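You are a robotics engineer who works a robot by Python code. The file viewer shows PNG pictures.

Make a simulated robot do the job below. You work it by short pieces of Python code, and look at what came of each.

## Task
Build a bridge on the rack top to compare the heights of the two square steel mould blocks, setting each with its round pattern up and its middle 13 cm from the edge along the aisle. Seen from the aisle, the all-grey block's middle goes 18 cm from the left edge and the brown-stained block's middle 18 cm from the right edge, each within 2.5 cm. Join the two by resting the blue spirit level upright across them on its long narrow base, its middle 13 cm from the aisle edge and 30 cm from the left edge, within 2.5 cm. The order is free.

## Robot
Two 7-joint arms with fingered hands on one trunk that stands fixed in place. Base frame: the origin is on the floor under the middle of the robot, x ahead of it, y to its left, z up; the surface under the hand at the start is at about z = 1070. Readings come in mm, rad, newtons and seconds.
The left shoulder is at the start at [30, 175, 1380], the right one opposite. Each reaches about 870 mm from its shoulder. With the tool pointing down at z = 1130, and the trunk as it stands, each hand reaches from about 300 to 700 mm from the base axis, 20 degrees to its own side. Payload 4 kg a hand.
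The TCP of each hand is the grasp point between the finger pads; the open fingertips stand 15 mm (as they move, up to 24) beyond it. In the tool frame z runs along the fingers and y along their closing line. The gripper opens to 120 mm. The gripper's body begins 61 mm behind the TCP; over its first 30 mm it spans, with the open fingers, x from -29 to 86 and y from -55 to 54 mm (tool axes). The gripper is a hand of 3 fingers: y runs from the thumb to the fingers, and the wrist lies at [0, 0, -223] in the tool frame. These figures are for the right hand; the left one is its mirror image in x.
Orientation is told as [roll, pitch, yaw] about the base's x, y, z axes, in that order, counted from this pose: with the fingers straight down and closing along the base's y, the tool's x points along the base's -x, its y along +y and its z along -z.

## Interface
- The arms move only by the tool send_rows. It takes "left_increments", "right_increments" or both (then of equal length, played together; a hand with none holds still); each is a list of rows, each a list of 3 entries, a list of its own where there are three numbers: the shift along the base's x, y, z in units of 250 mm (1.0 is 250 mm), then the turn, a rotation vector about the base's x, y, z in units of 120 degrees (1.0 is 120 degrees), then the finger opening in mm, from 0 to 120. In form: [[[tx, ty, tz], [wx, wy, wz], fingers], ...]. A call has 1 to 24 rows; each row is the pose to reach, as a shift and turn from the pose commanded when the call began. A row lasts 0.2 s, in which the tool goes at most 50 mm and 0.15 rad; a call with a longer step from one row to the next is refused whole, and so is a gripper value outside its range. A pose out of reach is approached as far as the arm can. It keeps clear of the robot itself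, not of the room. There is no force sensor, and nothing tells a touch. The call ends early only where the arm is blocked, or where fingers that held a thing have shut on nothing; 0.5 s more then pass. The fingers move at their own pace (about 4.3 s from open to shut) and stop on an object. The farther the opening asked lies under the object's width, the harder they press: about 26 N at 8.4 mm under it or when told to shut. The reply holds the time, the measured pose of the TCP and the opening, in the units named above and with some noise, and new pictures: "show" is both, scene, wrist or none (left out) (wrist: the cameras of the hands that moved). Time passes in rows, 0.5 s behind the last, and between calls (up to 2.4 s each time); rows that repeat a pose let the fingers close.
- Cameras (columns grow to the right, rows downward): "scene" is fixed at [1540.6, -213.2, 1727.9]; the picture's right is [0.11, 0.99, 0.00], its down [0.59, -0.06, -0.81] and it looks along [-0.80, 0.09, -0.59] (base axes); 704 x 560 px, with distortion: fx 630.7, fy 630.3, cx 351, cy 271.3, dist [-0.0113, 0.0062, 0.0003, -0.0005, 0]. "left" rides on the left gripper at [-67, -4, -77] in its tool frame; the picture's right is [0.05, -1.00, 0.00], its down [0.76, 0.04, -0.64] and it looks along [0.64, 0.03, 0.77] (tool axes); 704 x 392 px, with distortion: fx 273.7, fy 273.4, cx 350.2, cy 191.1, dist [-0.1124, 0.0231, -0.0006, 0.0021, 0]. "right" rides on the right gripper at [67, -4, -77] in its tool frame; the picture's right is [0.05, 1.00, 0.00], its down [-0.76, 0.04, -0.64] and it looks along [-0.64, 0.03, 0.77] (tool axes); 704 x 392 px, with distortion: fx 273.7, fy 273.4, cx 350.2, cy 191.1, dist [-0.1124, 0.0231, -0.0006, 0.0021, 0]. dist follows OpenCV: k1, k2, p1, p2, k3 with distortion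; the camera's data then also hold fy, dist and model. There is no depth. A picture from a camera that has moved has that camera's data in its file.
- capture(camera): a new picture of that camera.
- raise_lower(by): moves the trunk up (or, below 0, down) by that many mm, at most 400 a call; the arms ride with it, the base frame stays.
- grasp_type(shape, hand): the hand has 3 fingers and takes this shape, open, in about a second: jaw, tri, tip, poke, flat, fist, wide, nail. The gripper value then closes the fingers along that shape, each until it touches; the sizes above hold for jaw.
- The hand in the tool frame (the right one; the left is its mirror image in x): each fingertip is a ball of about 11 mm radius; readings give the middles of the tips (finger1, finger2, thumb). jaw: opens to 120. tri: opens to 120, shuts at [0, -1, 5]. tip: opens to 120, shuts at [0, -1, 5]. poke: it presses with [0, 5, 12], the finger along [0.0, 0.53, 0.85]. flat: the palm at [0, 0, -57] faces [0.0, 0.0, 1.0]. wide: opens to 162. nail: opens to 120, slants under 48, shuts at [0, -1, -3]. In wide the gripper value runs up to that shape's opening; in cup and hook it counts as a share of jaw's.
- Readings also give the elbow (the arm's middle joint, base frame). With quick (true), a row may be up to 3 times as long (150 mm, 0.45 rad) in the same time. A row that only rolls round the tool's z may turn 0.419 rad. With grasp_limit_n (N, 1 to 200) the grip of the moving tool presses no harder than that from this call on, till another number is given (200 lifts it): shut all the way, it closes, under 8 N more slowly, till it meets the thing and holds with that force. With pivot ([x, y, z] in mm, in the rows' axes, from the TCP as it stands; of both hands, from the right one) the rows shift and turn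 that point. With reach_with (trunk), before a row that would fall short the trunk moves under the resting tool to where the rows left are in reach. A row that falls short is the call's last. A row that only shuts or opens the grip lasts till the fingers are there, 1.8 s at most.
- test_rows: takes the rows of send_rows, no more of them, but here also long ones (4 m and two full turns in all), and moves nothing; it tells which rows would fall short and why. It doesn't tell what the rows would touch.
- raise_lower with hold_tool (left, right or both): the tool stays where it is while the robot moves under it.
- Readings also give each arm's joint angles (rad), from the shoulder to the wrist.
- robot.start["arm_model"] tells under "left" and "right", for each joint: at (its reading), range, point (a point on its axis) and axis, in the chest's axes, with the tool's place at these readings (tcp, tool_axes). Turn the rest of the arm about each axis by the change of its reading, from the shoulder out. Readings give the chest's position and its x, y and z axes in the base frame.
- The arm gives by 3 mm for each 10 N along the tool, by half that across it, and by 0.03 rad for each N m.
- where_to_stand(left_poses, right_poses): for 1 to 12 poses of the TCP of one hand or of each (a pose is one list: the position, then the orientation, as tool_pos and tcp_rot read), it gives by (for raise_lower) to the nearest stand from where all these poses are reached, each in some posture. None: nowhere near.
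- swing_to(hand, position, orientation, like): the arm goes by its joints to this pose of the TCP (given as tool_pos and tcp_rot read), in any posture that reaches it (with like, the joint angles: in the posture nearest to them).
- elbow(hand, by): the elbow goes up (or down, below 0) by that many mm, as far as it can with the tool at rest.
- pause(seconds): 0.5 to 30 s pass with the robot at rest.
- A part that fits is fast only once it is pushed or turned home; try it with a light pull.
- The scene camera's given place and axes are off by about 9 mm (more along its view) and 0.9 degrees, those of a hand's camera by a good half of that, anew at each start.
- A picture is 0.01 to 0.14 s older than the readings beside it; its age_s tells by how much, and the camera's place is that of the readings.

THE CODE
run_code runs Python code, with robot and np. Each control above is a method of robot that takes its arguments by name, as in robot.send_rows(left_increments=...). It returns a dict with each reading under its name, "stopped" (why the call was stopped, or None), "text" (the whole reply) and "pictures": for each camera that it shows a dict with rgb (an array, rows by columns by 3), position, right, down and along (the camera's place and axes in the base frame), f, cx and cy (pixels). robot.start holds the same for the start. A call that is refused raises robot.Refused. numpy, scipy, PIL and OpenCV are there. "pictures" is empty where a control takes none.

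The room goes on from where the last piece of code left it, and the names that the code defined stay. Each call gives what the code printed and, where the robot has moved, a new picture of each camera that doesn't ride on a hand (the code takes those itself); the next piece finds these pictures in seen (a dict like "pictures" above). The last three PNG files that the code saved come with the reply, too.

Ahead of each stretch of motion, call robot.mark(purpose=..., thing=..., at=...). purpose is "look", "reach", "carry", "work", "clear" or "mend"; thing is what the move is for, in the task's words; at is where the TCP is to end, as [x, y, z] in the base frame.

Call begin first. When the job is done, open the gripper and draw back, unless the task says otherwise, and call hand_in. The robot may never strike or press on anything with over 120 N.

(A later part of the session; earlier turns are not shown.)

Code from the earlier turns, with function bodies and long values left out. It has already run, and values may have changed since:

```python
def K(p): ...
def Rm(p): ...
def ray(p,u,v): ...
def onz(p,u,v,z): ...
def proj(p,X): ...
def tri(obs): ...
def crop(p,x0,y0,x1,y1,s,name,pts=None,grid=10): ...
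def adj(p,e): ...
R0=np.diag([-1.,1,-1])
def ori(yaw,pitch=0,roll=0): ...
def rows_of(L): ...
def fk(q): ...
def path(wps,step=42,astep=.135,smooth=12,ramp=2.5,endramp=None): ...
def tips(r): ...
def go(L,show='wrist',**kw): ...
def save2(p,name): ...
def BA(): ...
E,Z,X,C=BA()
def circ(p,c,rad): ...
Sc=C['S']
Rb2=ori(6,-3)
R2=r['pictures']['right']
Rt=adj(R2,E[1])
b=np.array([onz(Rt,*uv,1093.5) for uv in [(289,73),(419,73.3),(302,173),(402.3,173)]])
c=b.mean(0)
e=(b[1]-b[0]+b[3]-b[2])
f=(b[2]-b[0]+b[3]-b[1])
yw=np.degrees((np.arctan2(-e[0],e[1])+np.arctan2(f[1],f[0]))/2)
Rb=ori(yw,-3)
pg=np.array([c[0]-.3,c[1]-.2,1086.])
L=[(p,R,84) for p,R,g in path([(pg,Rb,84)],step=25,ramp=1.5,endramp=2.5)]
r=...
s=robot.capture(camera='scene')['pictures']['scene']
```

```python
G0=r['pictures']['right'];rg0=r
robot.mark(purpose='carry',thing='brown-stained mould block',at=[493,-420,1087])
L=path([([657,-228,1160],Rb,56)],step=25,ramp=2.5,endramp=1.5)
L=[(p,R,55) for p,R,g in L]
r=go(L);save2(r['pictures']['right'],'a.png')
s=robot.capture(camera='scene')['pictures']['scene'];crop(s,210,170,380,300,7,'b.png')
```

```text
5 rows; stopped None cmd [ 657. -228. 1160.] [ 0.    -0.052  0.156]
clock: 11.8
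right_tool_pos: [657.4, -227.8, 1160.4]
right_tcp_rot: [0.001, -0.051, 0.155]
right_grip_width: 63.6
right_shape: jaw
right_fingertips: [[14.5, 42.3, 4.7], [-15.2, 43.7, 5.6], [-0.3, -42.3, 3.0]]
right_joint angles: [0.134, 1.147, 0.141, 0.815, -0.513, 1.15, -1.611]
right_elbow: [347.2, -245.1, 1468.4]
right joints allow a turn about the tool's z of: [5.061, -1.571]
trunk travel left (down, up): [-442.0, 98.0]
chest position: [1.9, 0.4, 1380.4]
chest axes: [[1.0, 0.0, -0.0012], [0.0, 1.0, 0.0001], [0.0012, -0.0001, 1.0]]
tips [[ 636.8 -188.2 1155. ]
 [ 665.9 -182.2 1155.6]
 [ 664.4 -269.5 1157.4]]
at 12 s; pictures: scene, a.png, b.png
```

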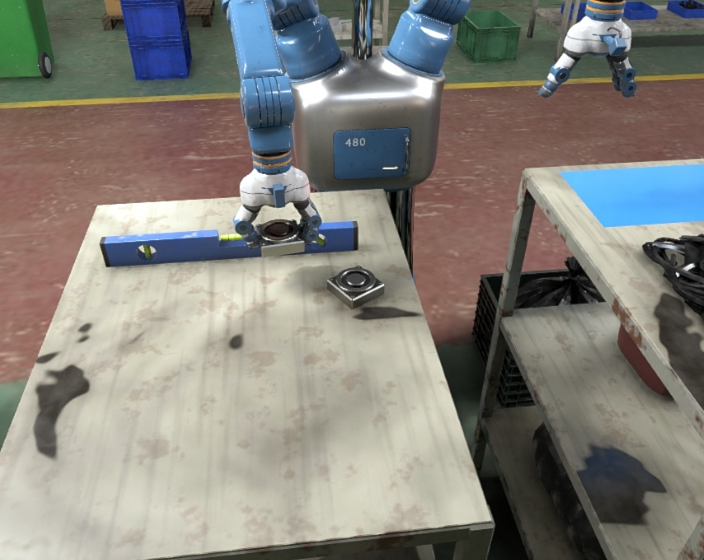

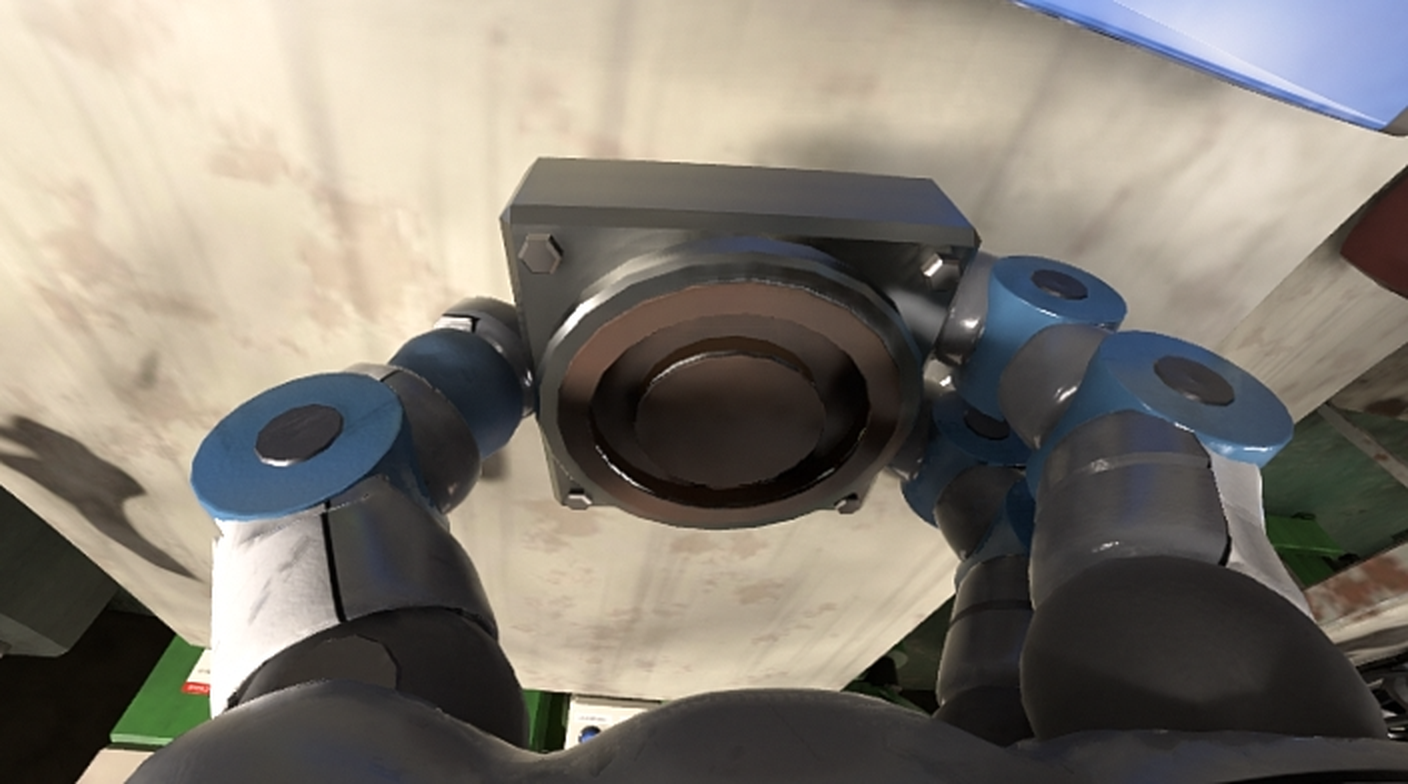

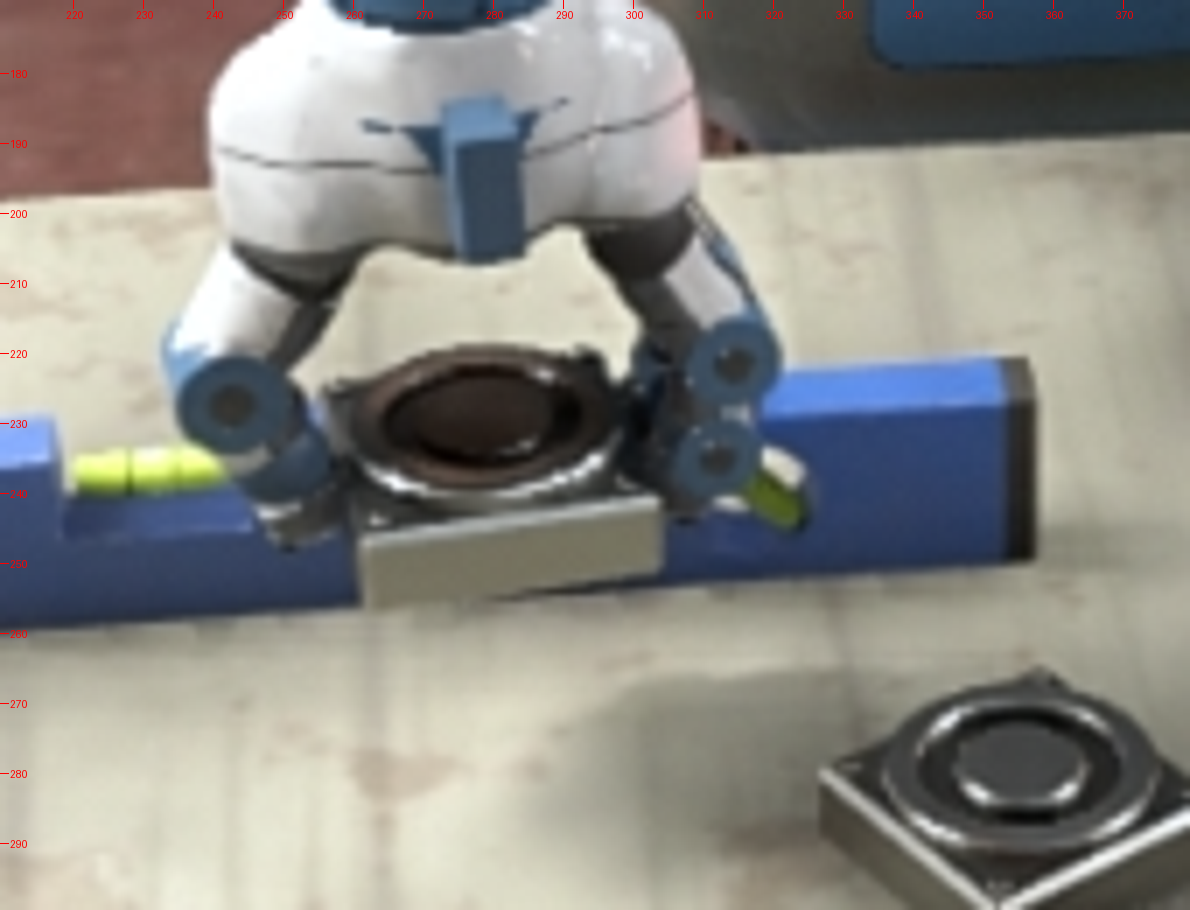

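```python
Rb0=ori(0,-3)
pp=np.array([492,-421.5,1086.2])
L=path([([494,-419,1168],Rb0,55),(pp,Rb0,55)],step=36,smooth=14,ramp=2.5,endramp=4)
print(np.round([l[0] for l in L]))
r=go(L);save2(r['pictures']['right'],'a.png')
s=robot.capture(camera='scene')['pictures']['scene'];crop(s,110,150,280,280,7,'b.png')
```

```text
[[ 651. -235. 1160.]
 [ 637. -252. 1161.]
 [ 615. -277. 1162.]
 [ 594. -302. 1163.]
 [ 573. -327. 1164.]
 [ 551. -352. 1165.]
 [ 530. -377. 1166.]
 [ 509. -401. 1167.]
 [ 495. -418. 1156.]
 [ 493. -420. 1128.]
 [ 492. -421. 1106.]
 [ 492. -421. 1092.]
 [ 492. -422. 1086.]]
13 rows; stopped None cmd [ 492.  -421.5 1086.2] [ 0.    -0.052  0.   ]
clock: 14.7
right_tool_pos: [491.7, -420.8, 1087.3]
right_tcp_rot: [0.002, -0.053, 0.002]
right_grip_width: 63.6
right_shape: jaw
right_fingertips: [[14.5, 42.3, 4.7], [-15.2, 43.7, 5.6], [-0.3, -42.3, 3.0]]
right_joint angles: [0.555, 0.819, 0.061, 1.499, -0.529, 0.668, -1.707]
right_elbow: [258.9, -372.0, 1522.6]
right joints allow a turn about the tool's z of: [5.76, -1.571]
trunk travel left (down, up): [-442.0, 98.0]
chest position: [1.2, -1.3, 1380.0]
chest axes: [[1.0, 0.0, -0.0007], [0.0, 1.0, 0.0002], [0.0007, -0.0002, 1.0]]
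tips [[ 477.4 -378.5 1081.9]
 [ 507.1 -377.1 1082.6]
 [ 492.2 -463.1 1084.2]]
at 15 s; pictures: scene, a.png, b.png
```

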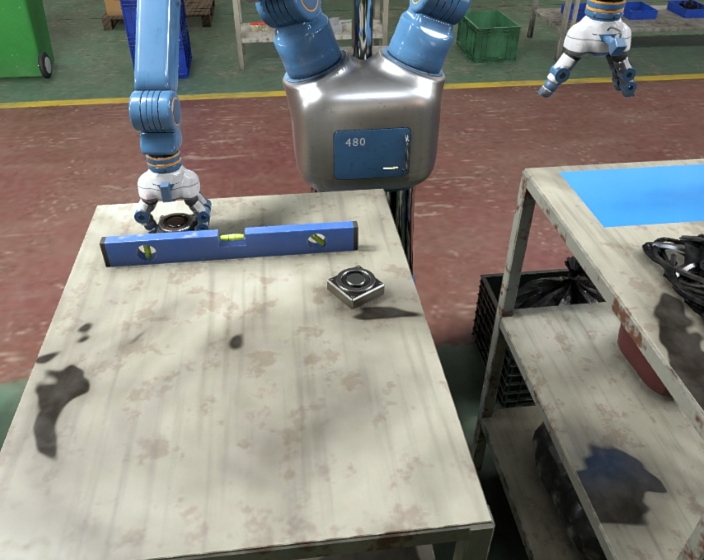

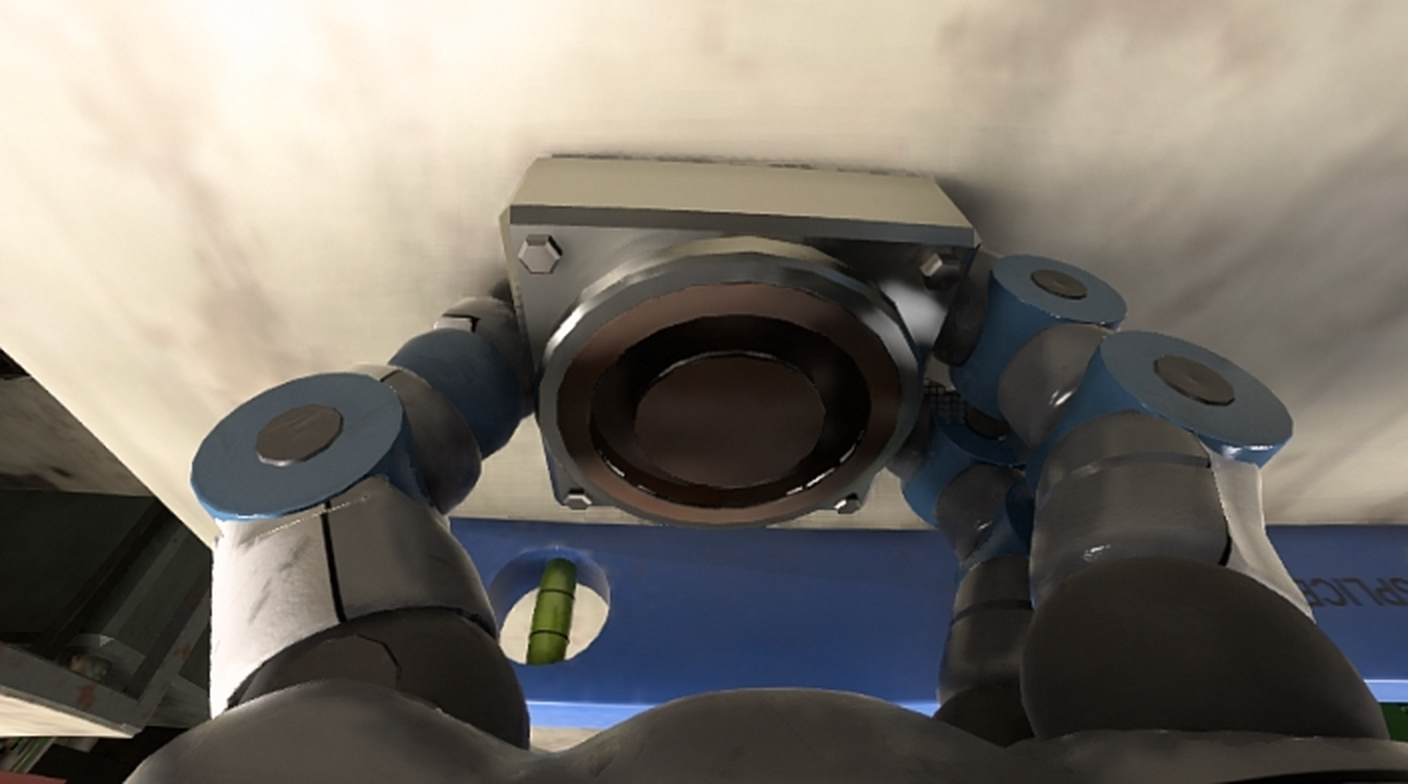

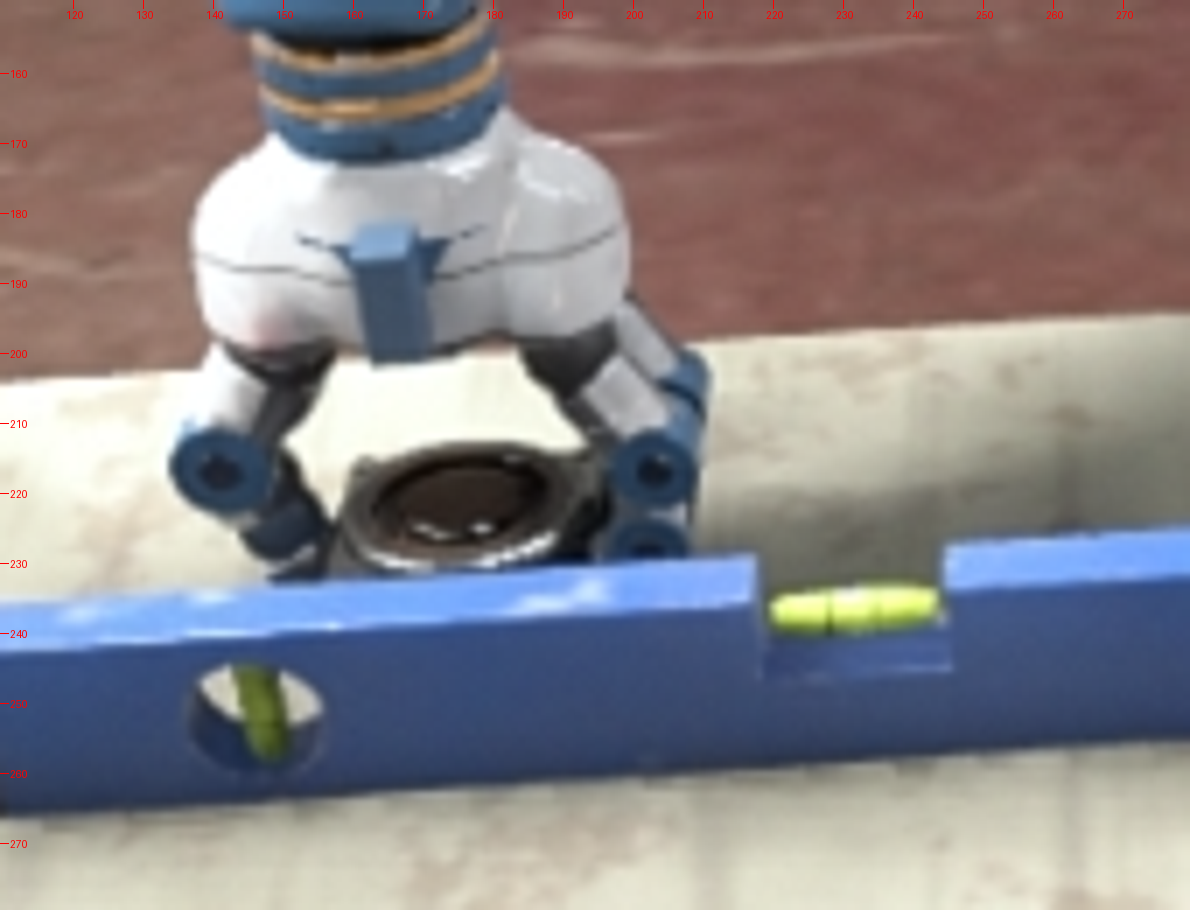

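```python
gb=np.array([onz(Sc,*uv,Z) for uv in [(326.6,288),(351.8,309),(383.6,292.5)]]);cg=(gb[0]+gb[2])/2;print(gb,cg)
Rg=ori(31.4,-13,2)
zt=(Rg.as_matrix()@R0)[:,2]
tt=np.array([[15,43,4.7],[-15,43,4.7],[0,-43,3.2]])@(Rg.as_matrix()@R0).T;print(tt)
pgg=np.array([cg[0]-2,cg[1]-1.5,1087.5])
pre=pgg-zt*52
L=path([([492,-420,1162],ori(2,-4),90),([670,-135,1172],Rg,90),(pre,Rg,90)],step=44,smooth=14,ramp=2,endramp=2.5)
L=[(pp,Rb0,84)]+[(p,R,90) for p,R,g in L]
print(np.round([l[0] for l in L]))
print(robot.test_rows(right_increments=rows_of(L+[(pgg,Rg,86),(pgg+[3,1,0],Rg,86)]))['text'])
```

```text
[[ 694.03405669 -153.50027622 1069.66011523]
 [ 753.88159667 -117.6040438  1069.66011523]
 [ 717.45505358  -59.58032588 1069.66011523]] [ 705.74455514 -106.54030105 1069.66011523]
[[-34.33659888  29.58011935  -6.48879932]
 [ -9.38636851  44.80980501   0.25973231]
 [ 23.23377067 -36.03430395  -4.57830088]]
[[ 492. -422. 1086.]
 [ 492. -421. 1101.]
 [ 492. -420. 1135.]
 [ 500. -407. 1161.]
 [ 521. -373. 1164.]
 [ 543. -338. 1165.]
 [ 565. -303. 1166.]
 [ 587. -268. 1167.]
 [ 608. -234. 1169.]
 [ 630. -199. 1170.]
 [ 652. -164. 1171.]
 [ 674. -133. 1165.]
 [ 689. -121. 1147.]
 [ 695. -116. 1138.]]
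every row is in reach
right fingertips at the last pose, as now bent (base frame): [[672.0, -77.0, 1081.0], [697.0, -62.0, 1088.0], [729.0, -143.0, 1084.0]]
at 15 s; pictures: scene
```

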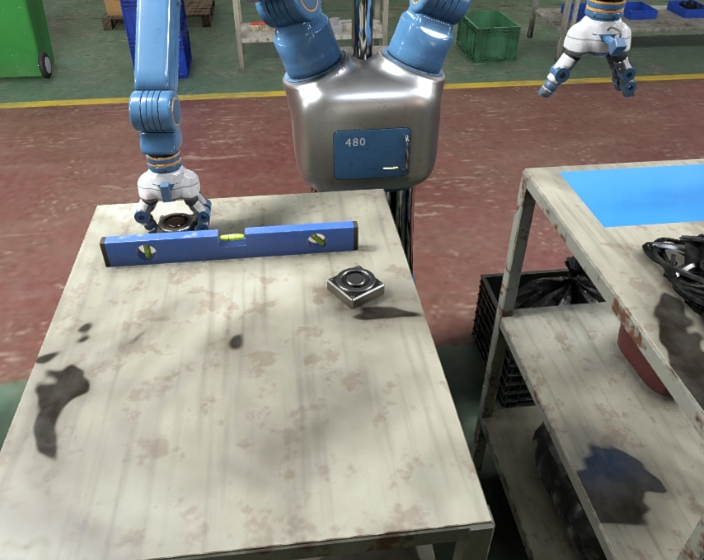

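```python
robot.mark(purpose='clear',thing='brown-stained mould block',at=list(map(float,pp)))
r=go(L[:1],show='none')
assert r['right_grip_width']>78
robot.mark(purpose='reach',thing='all-grey mould block',at=list(map(float,pgg)))
r=go(L[1:]);R3=r['pictures']['right'];save2(R3,'a.png')
crop(R3,260,60,450,250,6,'b.png')
```

```text
1 rows; stopped None cmd [ 492.  -421.5 1086.2] [ 0.    -0.052  0.   ]
clock: 16.1
right_tool_pos: [492.2, -421.9, 1086.7]
right_tcp_rot: [0.002, -0.053, 0.002]
right_grip_width: 85.9
right_shape: jaw
right_fingertips: [[14.3, 56.7, 4.8], [-15.0, 52.0, 4.6], [-0.5, -53.9, 3.2]]
right_joint angles: [0.557, 0.82, 0.061, 1.499, -0.529, 0.668, -1.707]
right_elbow: [260.0, -374.8, 1521.2]
right joints allow a turn about the tool's z of: [5.76, -1.571]
trunk travel left (down, up): [-442.0, 98.0]
chest position: [0.8, -1.1, 1379.9]
chest axes: [[1.0, 0.0, -0.0003], [0.0, 1.0, 0.0], [0.0003, 0.0, 1.0]]
tips [[ 478.1 -365.2 1081.3]
 [ 507.3 -369.9 1083. ]
 [ 493.  -475.8 1083.4]]
13 rows; stopped None cmd [ 694.7 -115.7 1138.1] [ 0.035 -0.227  0.548]
clock: 19.1
right_tool_pos: [693.1, -115.0, 1139.9]
right_tcp_rot: [0.034, -0.225, 0.547]
right_grip_width: 89.4
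right_shape: jaw
right_fingertips: [[14.9, 54.8, 4.8], [-15.1, 54.5, 4.7], [-0.1, -56.6, 2.9]]
right_joint angles: [0.063, 1.3, 0.286, 0.698, -0.557, 1.038, -1.904]
right_elbow: [360.4, -204.3, 1428.0]
right joints allow a turn about the tool's z of: [5.236, -1.222]
trunk travel left (down, up): [-442.0, 98.0]
chest position: [0.9, -1.1, 1379.9]
chest axes: [[1.0, 0.0, -0.0004], [0.0, 1.0, 0.0], [0.0004, 0.0, 1.0]]
tips [[ 652.7  -75.3 1133.7]
 [ 677.8  -60.4 1140.5]
 [ 723.5 -162.6 1135.2]]
at 19 s; pictures: scene, a.png, b.png
```

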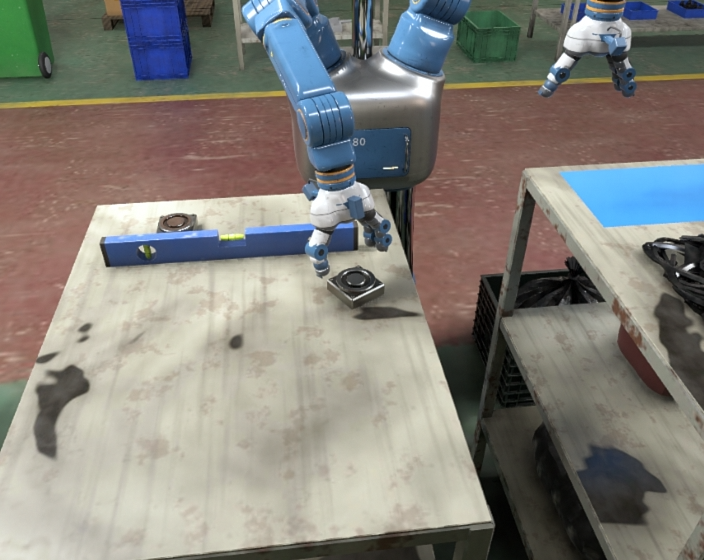

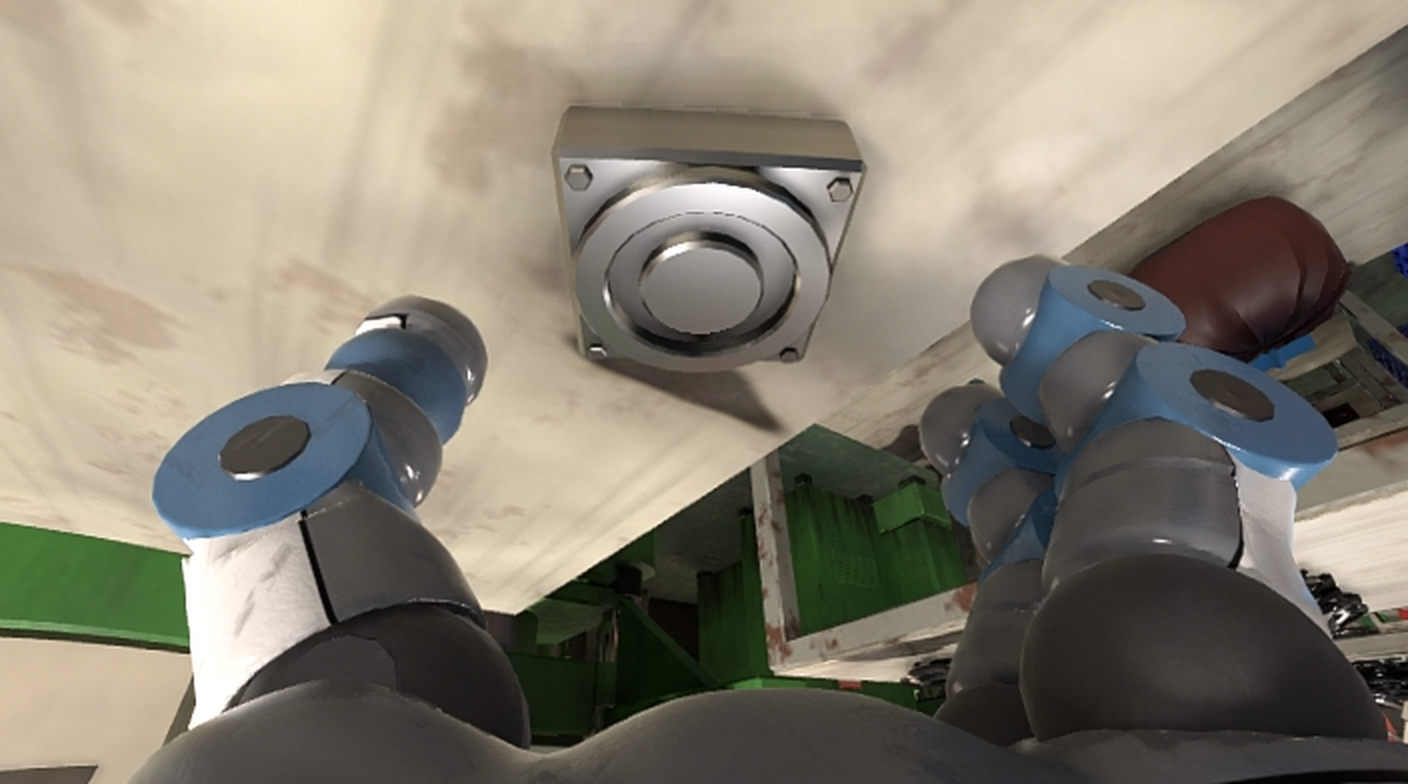

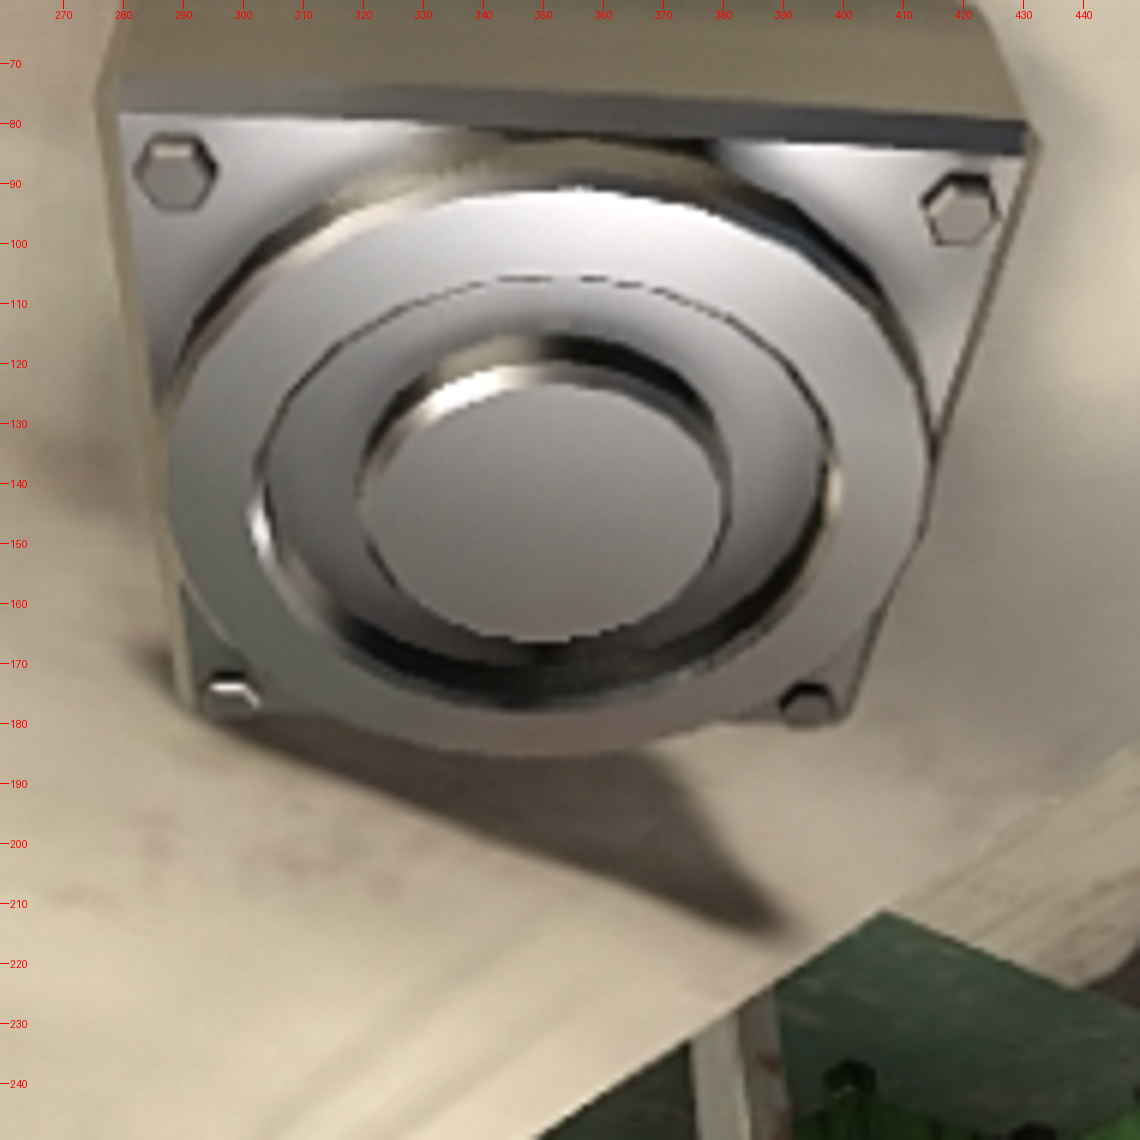

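```python
Rt=adj(R3,E[1])
for zz in (1091.5,1093.5):
    b=np.array([onz(Rt,*uv,zz) for uv in [(288.5,89.5),(419.5,95.7),(298.5,176.5),(393.5,178)]]);c=b.mean(0)
    e=(b[1]-b[0]+b[3]-b[2]);f=(b[2]-b[0]+b[3]-b[1]);yw=np.degrees((np.arctan2(-e[0],e[1])+np.arctan2(f[1],f[0]))/2);print(c,yw,np.linalg.norm(e)/2,np.linalg.norm(f)/2)
bb=[onz(Rt,*uv,Z) for uv in [(285,52.5),(422.5,60.5)]];print(bb)
for b_,uv in zip(bb,[(279,73),(430.5,80)]):
    d=ray(Rt,*uv);o=Rt['position'];print('side top',o+d*np.linalg.norm((b_-o)[:2])/np.linalg.norm(d[:2]))
print('left edge',[np.round(onz(Rt,*uv,Z),1) for uv in [(407,211.3),(350,249.5),(258,306),(533,129),(703,12.5)]])
print('pattern',tri([(Rt,350,145.5),(Sc,355.3,278.7)]))
crop(seen['scene'],130,195,230,255,10,'a.png',pts=proj(Sc,[[493,-420.5,1097.4]]))
```

```text
[ 708.83711155 -106.59587476 1091.5       ] 31.212849787398014 58.46202558685114 58.740341030381195
[ 707.38740168 -107.69573552 1093.5       ] 31.21284978739799 57.37619174954021 57.64933795161836
[array([ 695.32993705, -153.43499208, 1069.66011523]), array([ 660.89682074,  -96.02827225, 1069.66011523])]
side top [ 695.33884154 -153.48151549 1088.99609139]
side top [ 661.00960645  -96.07704893 1087.87068259]
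left edge [array([ 763.8,   -5.6, 1069.7]), array([ 853.2,   -3.7, 1069.7]), array([1139.1,   -6.1, 1069.7]), array([ 649.2,   -3.9, 1069.7]), array([ 564.4,   -5.8, 1069.7])]
pattern (array([ 708.26802247, -106.76433586, 1095.78187357]), [array([0.7, 0.4]), array([-0.3,  0.2])])
at 19 s; pictures: a.png
```

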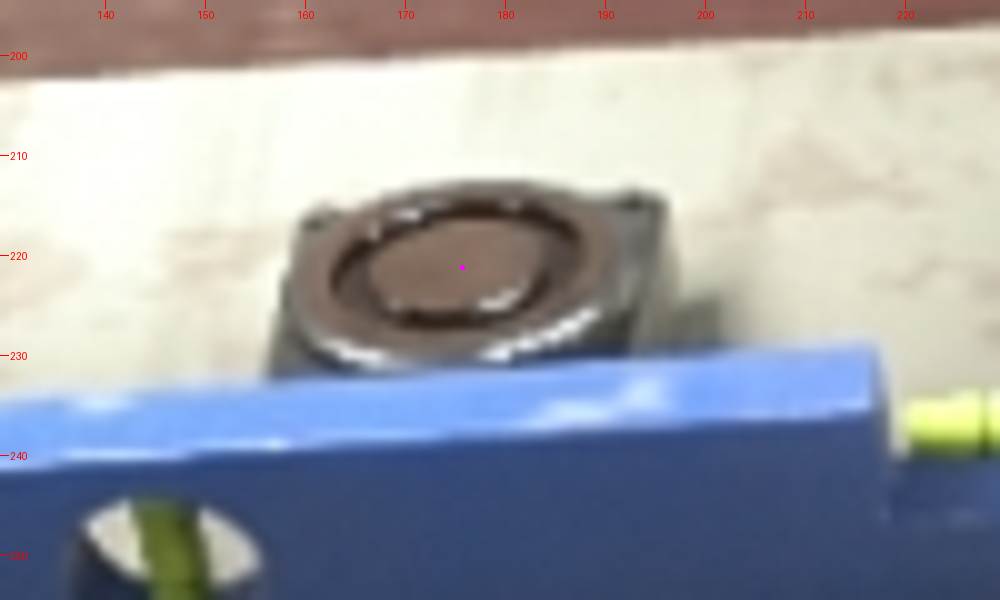

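```python
pgg=np.array([707.3,-108.8,1087.])
L=[(p,R,84) for p,R,g in path([(pgg,Rg,84)],step=22,ramp=1.5,endramp=2.5)]
t=robot.test_rows(right_increments=rows_of(L))['text'];print(t);assert 'every row' in t
r=go(L)
if abs(r['right_tool_pos'][2]-1088.5)<2.5 and not r['stopped']:
    r=go([(pgg,Rg,55)])
save2(r['pictures']['right'],'a.png')
s=robot.capture(camera='scene')['pictures']['scene'];crop(s,270,190,430,320,7,'b.png')
```

```text
every row is in reach
right fingertips at the last pose, as now bent (base frame): [[666.0, -69.0, 1081.0], [691.0, -54.0, 1088.0], [737.0, -157.0, 1083.0]]
4 rows; stopped None cmd [ 707.3 -108.8 1087. ] [ 0.035 -0.227  0.548]
clock: 20.3
right_tool_pos: [706.4, -107.9, 1089.2]
right_tcp_rot: [0.034, -0.227, 0.547]
right_grip_width: 83.1
right_shape: jaw
right_fingertips: [[14.9, 52.0, 4.6], [-14.9, 51.9, 5.2], [0.1, -53.8, 2.9]]
right_joint angles: [0.038, 1.538, 0.297, 0.349, -0.543, 1.121, -2.0]
right_elbow: [363.9, -169.9, 1358.4]
right joints allow a turn about the tool's z of: [5.061, -1.047]
trunk travel left (down, up): [-442.0, 98.0]
chest position: [0.7, -1.0, 1380.0]
chest axes: [[1.0, 0.0, -0.0003], [0.0, 1.0, -0.0001], [0.0003, 0.0001, 1.0]]
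tips [[ 667.4  -70.6 1083.1]
 [ 692.4  -55.5 1089.2]
 [ 735.1 -153.2 1084.6]]
1 rows; stopped None cmd [ 707.3 -108.8 1087. ] [ 0.035 -0.227  0.548]
clock: 21.3
right_tool_pos: [706.0, -108.2, 1089.4]
right_tcp_rot: [0.034, -0.225, 0.547]
right_grip_width: 64.0
right_shape: jaw
right_fingertips: [[15.1, 43.1, 6.0], [-15.6, 43.3, 4.9], [0.1, -43.7, 3.2]]
right_joint angles: [0.04, 1.525, 0.293, 0.374, -0.545, 1.11, -1.993]
right_elbow: [364.1, -170.6, 1357.2]
right joints allow a turn about the tool's z of: [5.061, -1.047]
trunk travel left (down, up): [-442.0, 98.0]
chest position: [1.0, -1.1, 1379.9]
chest axes: [[1.0, 0.0, -0.0005], [0.0, 1.0, 0.0], [0.0005, 0.0, 1.0]]
tips [[ 671.8  -78.4 1081.6]
 [ 697.   -62.8 1089.5]
 [ 729.5 -144.9 1084.8]]
at 21 s; pictures: scene, a.png, b.png
```

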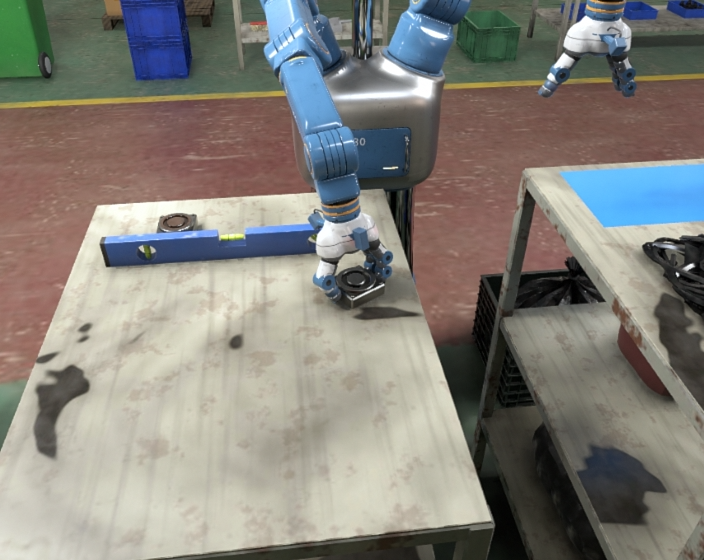

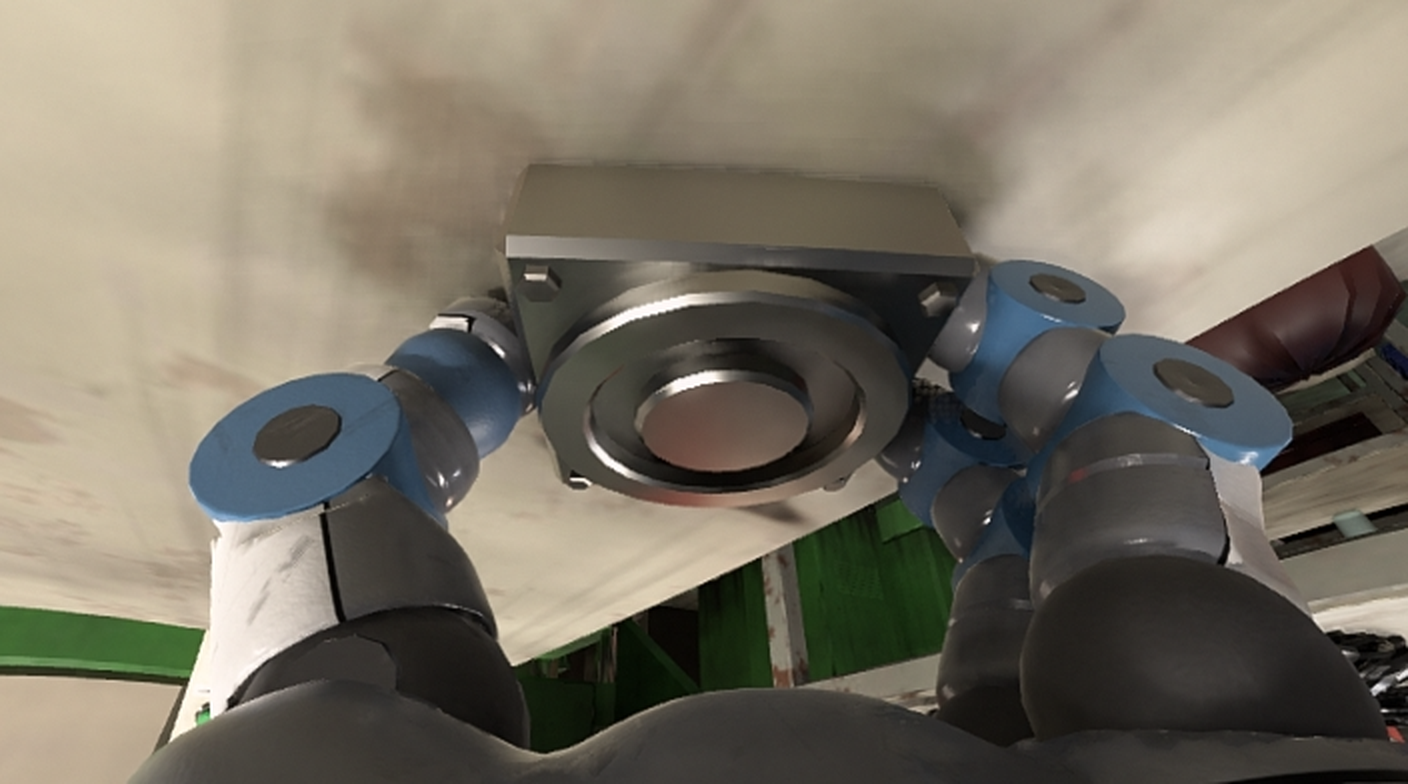

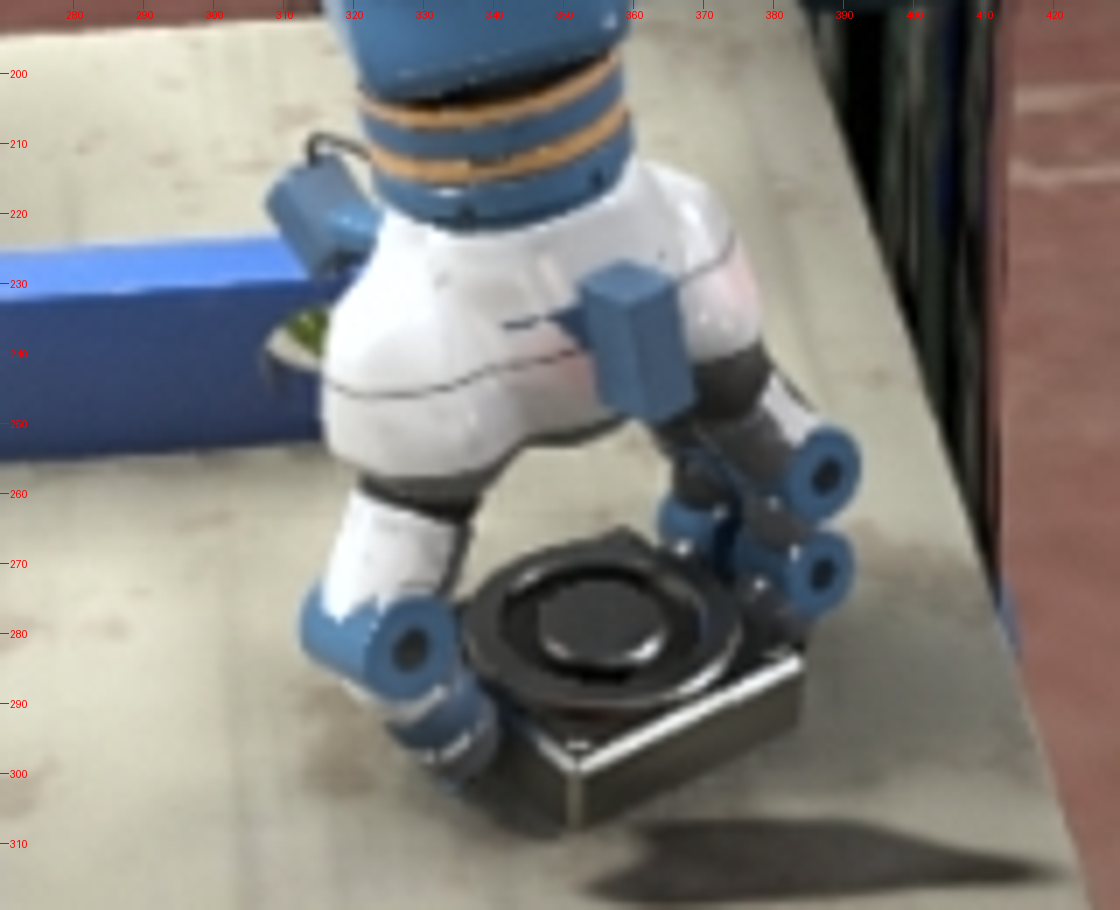

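```python
robot.mark(purpose='carry',thing='all-grey mould block',at=[492,-183,1089])
L=path([([684,-116,1162],Rg,55)],step=25,ramp=2.5,endramp=1.5)
r=go(L);save2(r['pictures']['right'],'a.png')
s=robot.capture(camera='scene')['pictures']['scene'];crop(s,270,160,430,300,7,'b.png')
```

```text
5 rows; stopped None cmd [ 684. -116. 1162.] [ 0.035 -0.227  0.548]
clock: 22.8
right_tool_pos: [683.2, -117.0, 1161.6]
right_tcp_rot: [0.035, -0.223, 0.547]
right_grip_width: 63.3
right_shape: jaw
right_fingertips: [[16.2, 43.3, 4.7], [-15.4, 41.4, 4.6], [0.1, -43.7, 3.2]]
right_joint angles: [0.066, 1.201, 0.276, 0.831, -0.55, 1.012, -1.869]
right_elbow: [354.7, -216.4, 1459.5]
right joints allow a turn about the tool's z of: [5.411, -1.222]
trunk travel left (down, up): [-442.0, 98.0]
chest position: [1.3, -1.0, 1379.6]
chest axes: [[1.0, 0.0, -0.0013], [0.0, 1.0, 0.0001], [0.0013, -0.0001, 1.0]]
tips [[ 647.7  -87.8 1154.9]
 [ 675.   -73.4 1161.9]
 [ 706.7 -153.7 1157. ]]
at 23 s; pictures: scene, a.png, b.png
```

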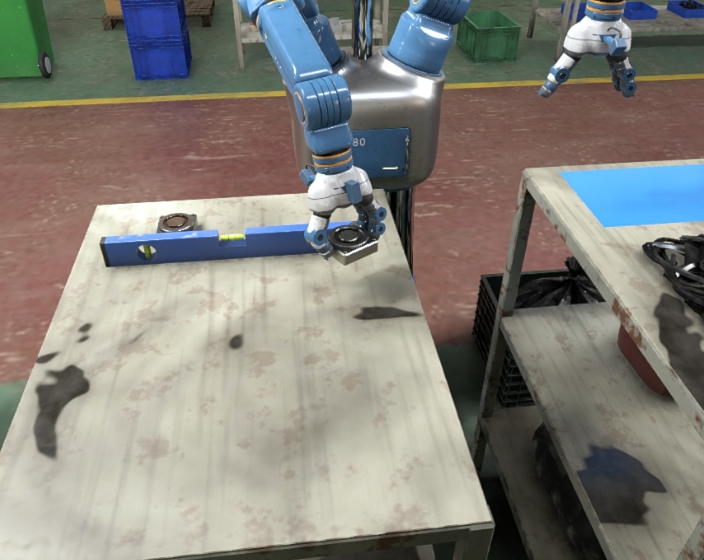

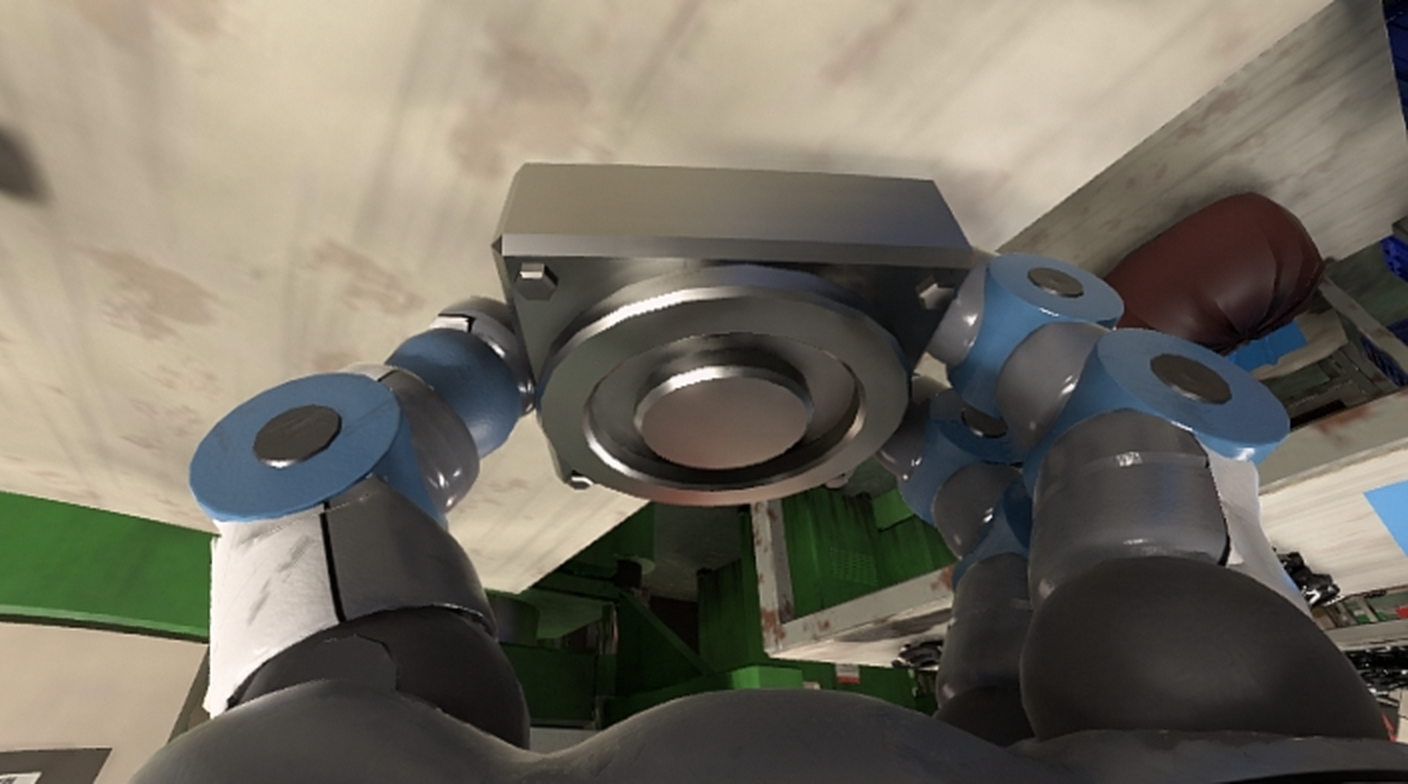

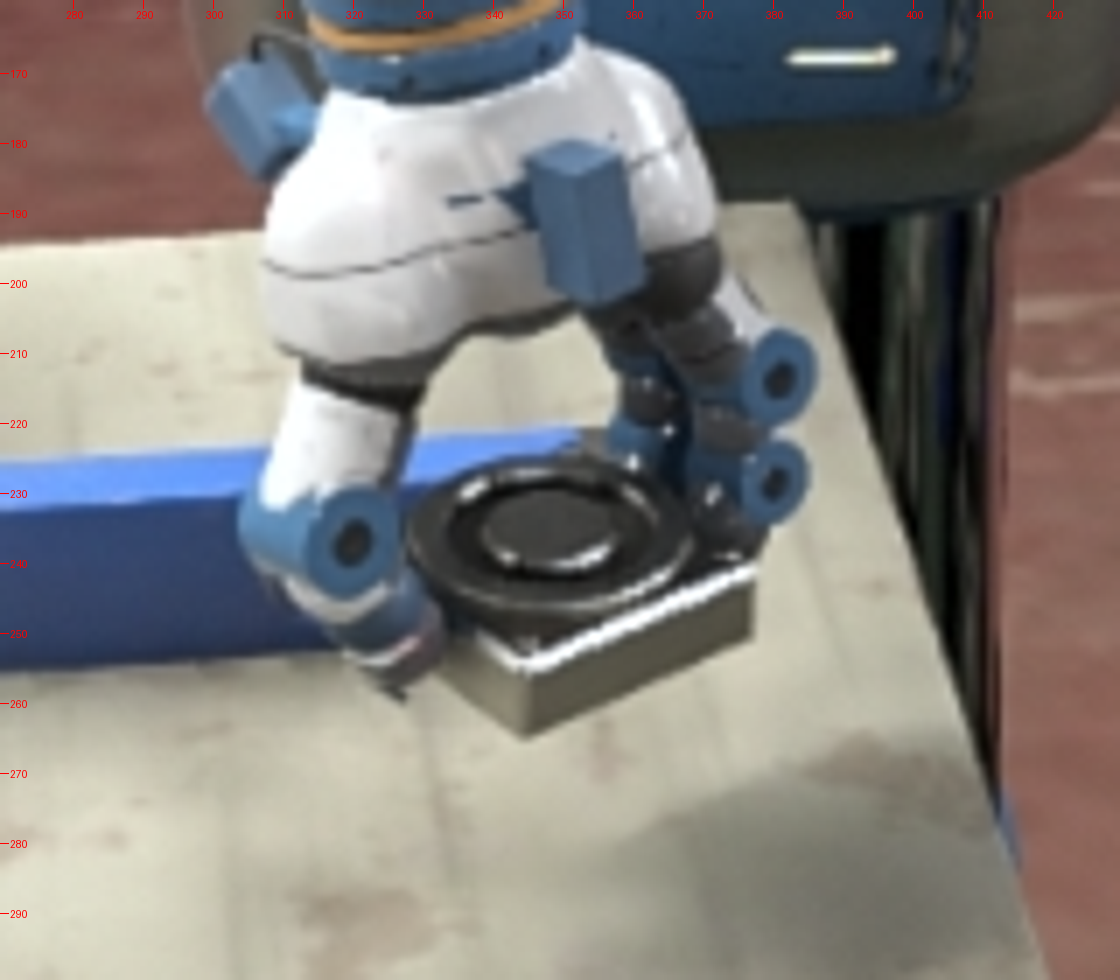

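```python
Rg0=ori(0,-13,2)
pp2=np.array([491,-183,1087.6])
L=path([([490,-182,1170],Rg0,55),(pp2,Rg0,55)],step=34,smooth=14,ramp=2.5,endramp=4)
print(np.round([l[0] for l in L]))
t=robot.test_rows(right_increments=rows_of(L))['text'];print(t);assert 'every row' in t
r=go(L);save2(r['pictures']['right'],'a.png')
s=robot.capture(camera='scene')['pictures']['scene'];crop(s,220,140,390,270,7,'b.png')
```

```text
[[ 676. -119. 1162.]
 [ 655. -126. 1163.]
 [ 626. -136. 1164.]
 [ 596. -146. 1166.]
 [ 566. -156. 1167.]
 [ 537. -166. 1168.]
 [ 508. -176. 1169.]
 [ 491. -182. 1155.]
 [ 491. -183. 1128.]
 [ 491. -183. 1106.]
 [ 491. -183. 1093.]
 [ 491. -183. 1088.]]
every row is in reach
right fingertips at the last pose, as now bent (base frame): [[475.0, -140.0, 1081.0], [506.0, -141.0, 1088.0], [491.0, -227.0, 1084.0]]
12 rows; stopped None cmd [ 491.  -183.  1087.6] [ 0.035 -0.227 -0.   ]
clock: 25.5
right_tool_pos: [491.2, -183.0, 1090.4]
right_tcp_rot: [0.036, -0.222, -0.002]
right_grip_width: 63.2
right_shape: jaw
right_fingertips: [[16.2, 42.5, 5.2], [-15.4, 41.4, 4.6], [0.1, -43.7, 3.2]]
right_joint angles: [-0.091, 0.81, -0.232, 1.958, -0.733, 0.188, -0.953]
right_elbow: [292.8, -232.6, 1577.8]
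right joints allow a turn about the tool's z of: [5.76, -2.443]
trunk travel left (down, up): [-442.0, 98.0]
chest position: [0.8, -1.1, 1379.6]
chest axes: [[1.0, 0.0001, -0.0009], [-0.0001, 1.0, 0.0002], [0.0009, -0.0002, 1.0]]
tips [[ 476.3 -140.3 1083.3]
 [ 507.  -141.5 1090.8]
 [ 492.1 -226.6 1085.7]]
at 26 s; pictures: scene, a.png, b.png
```

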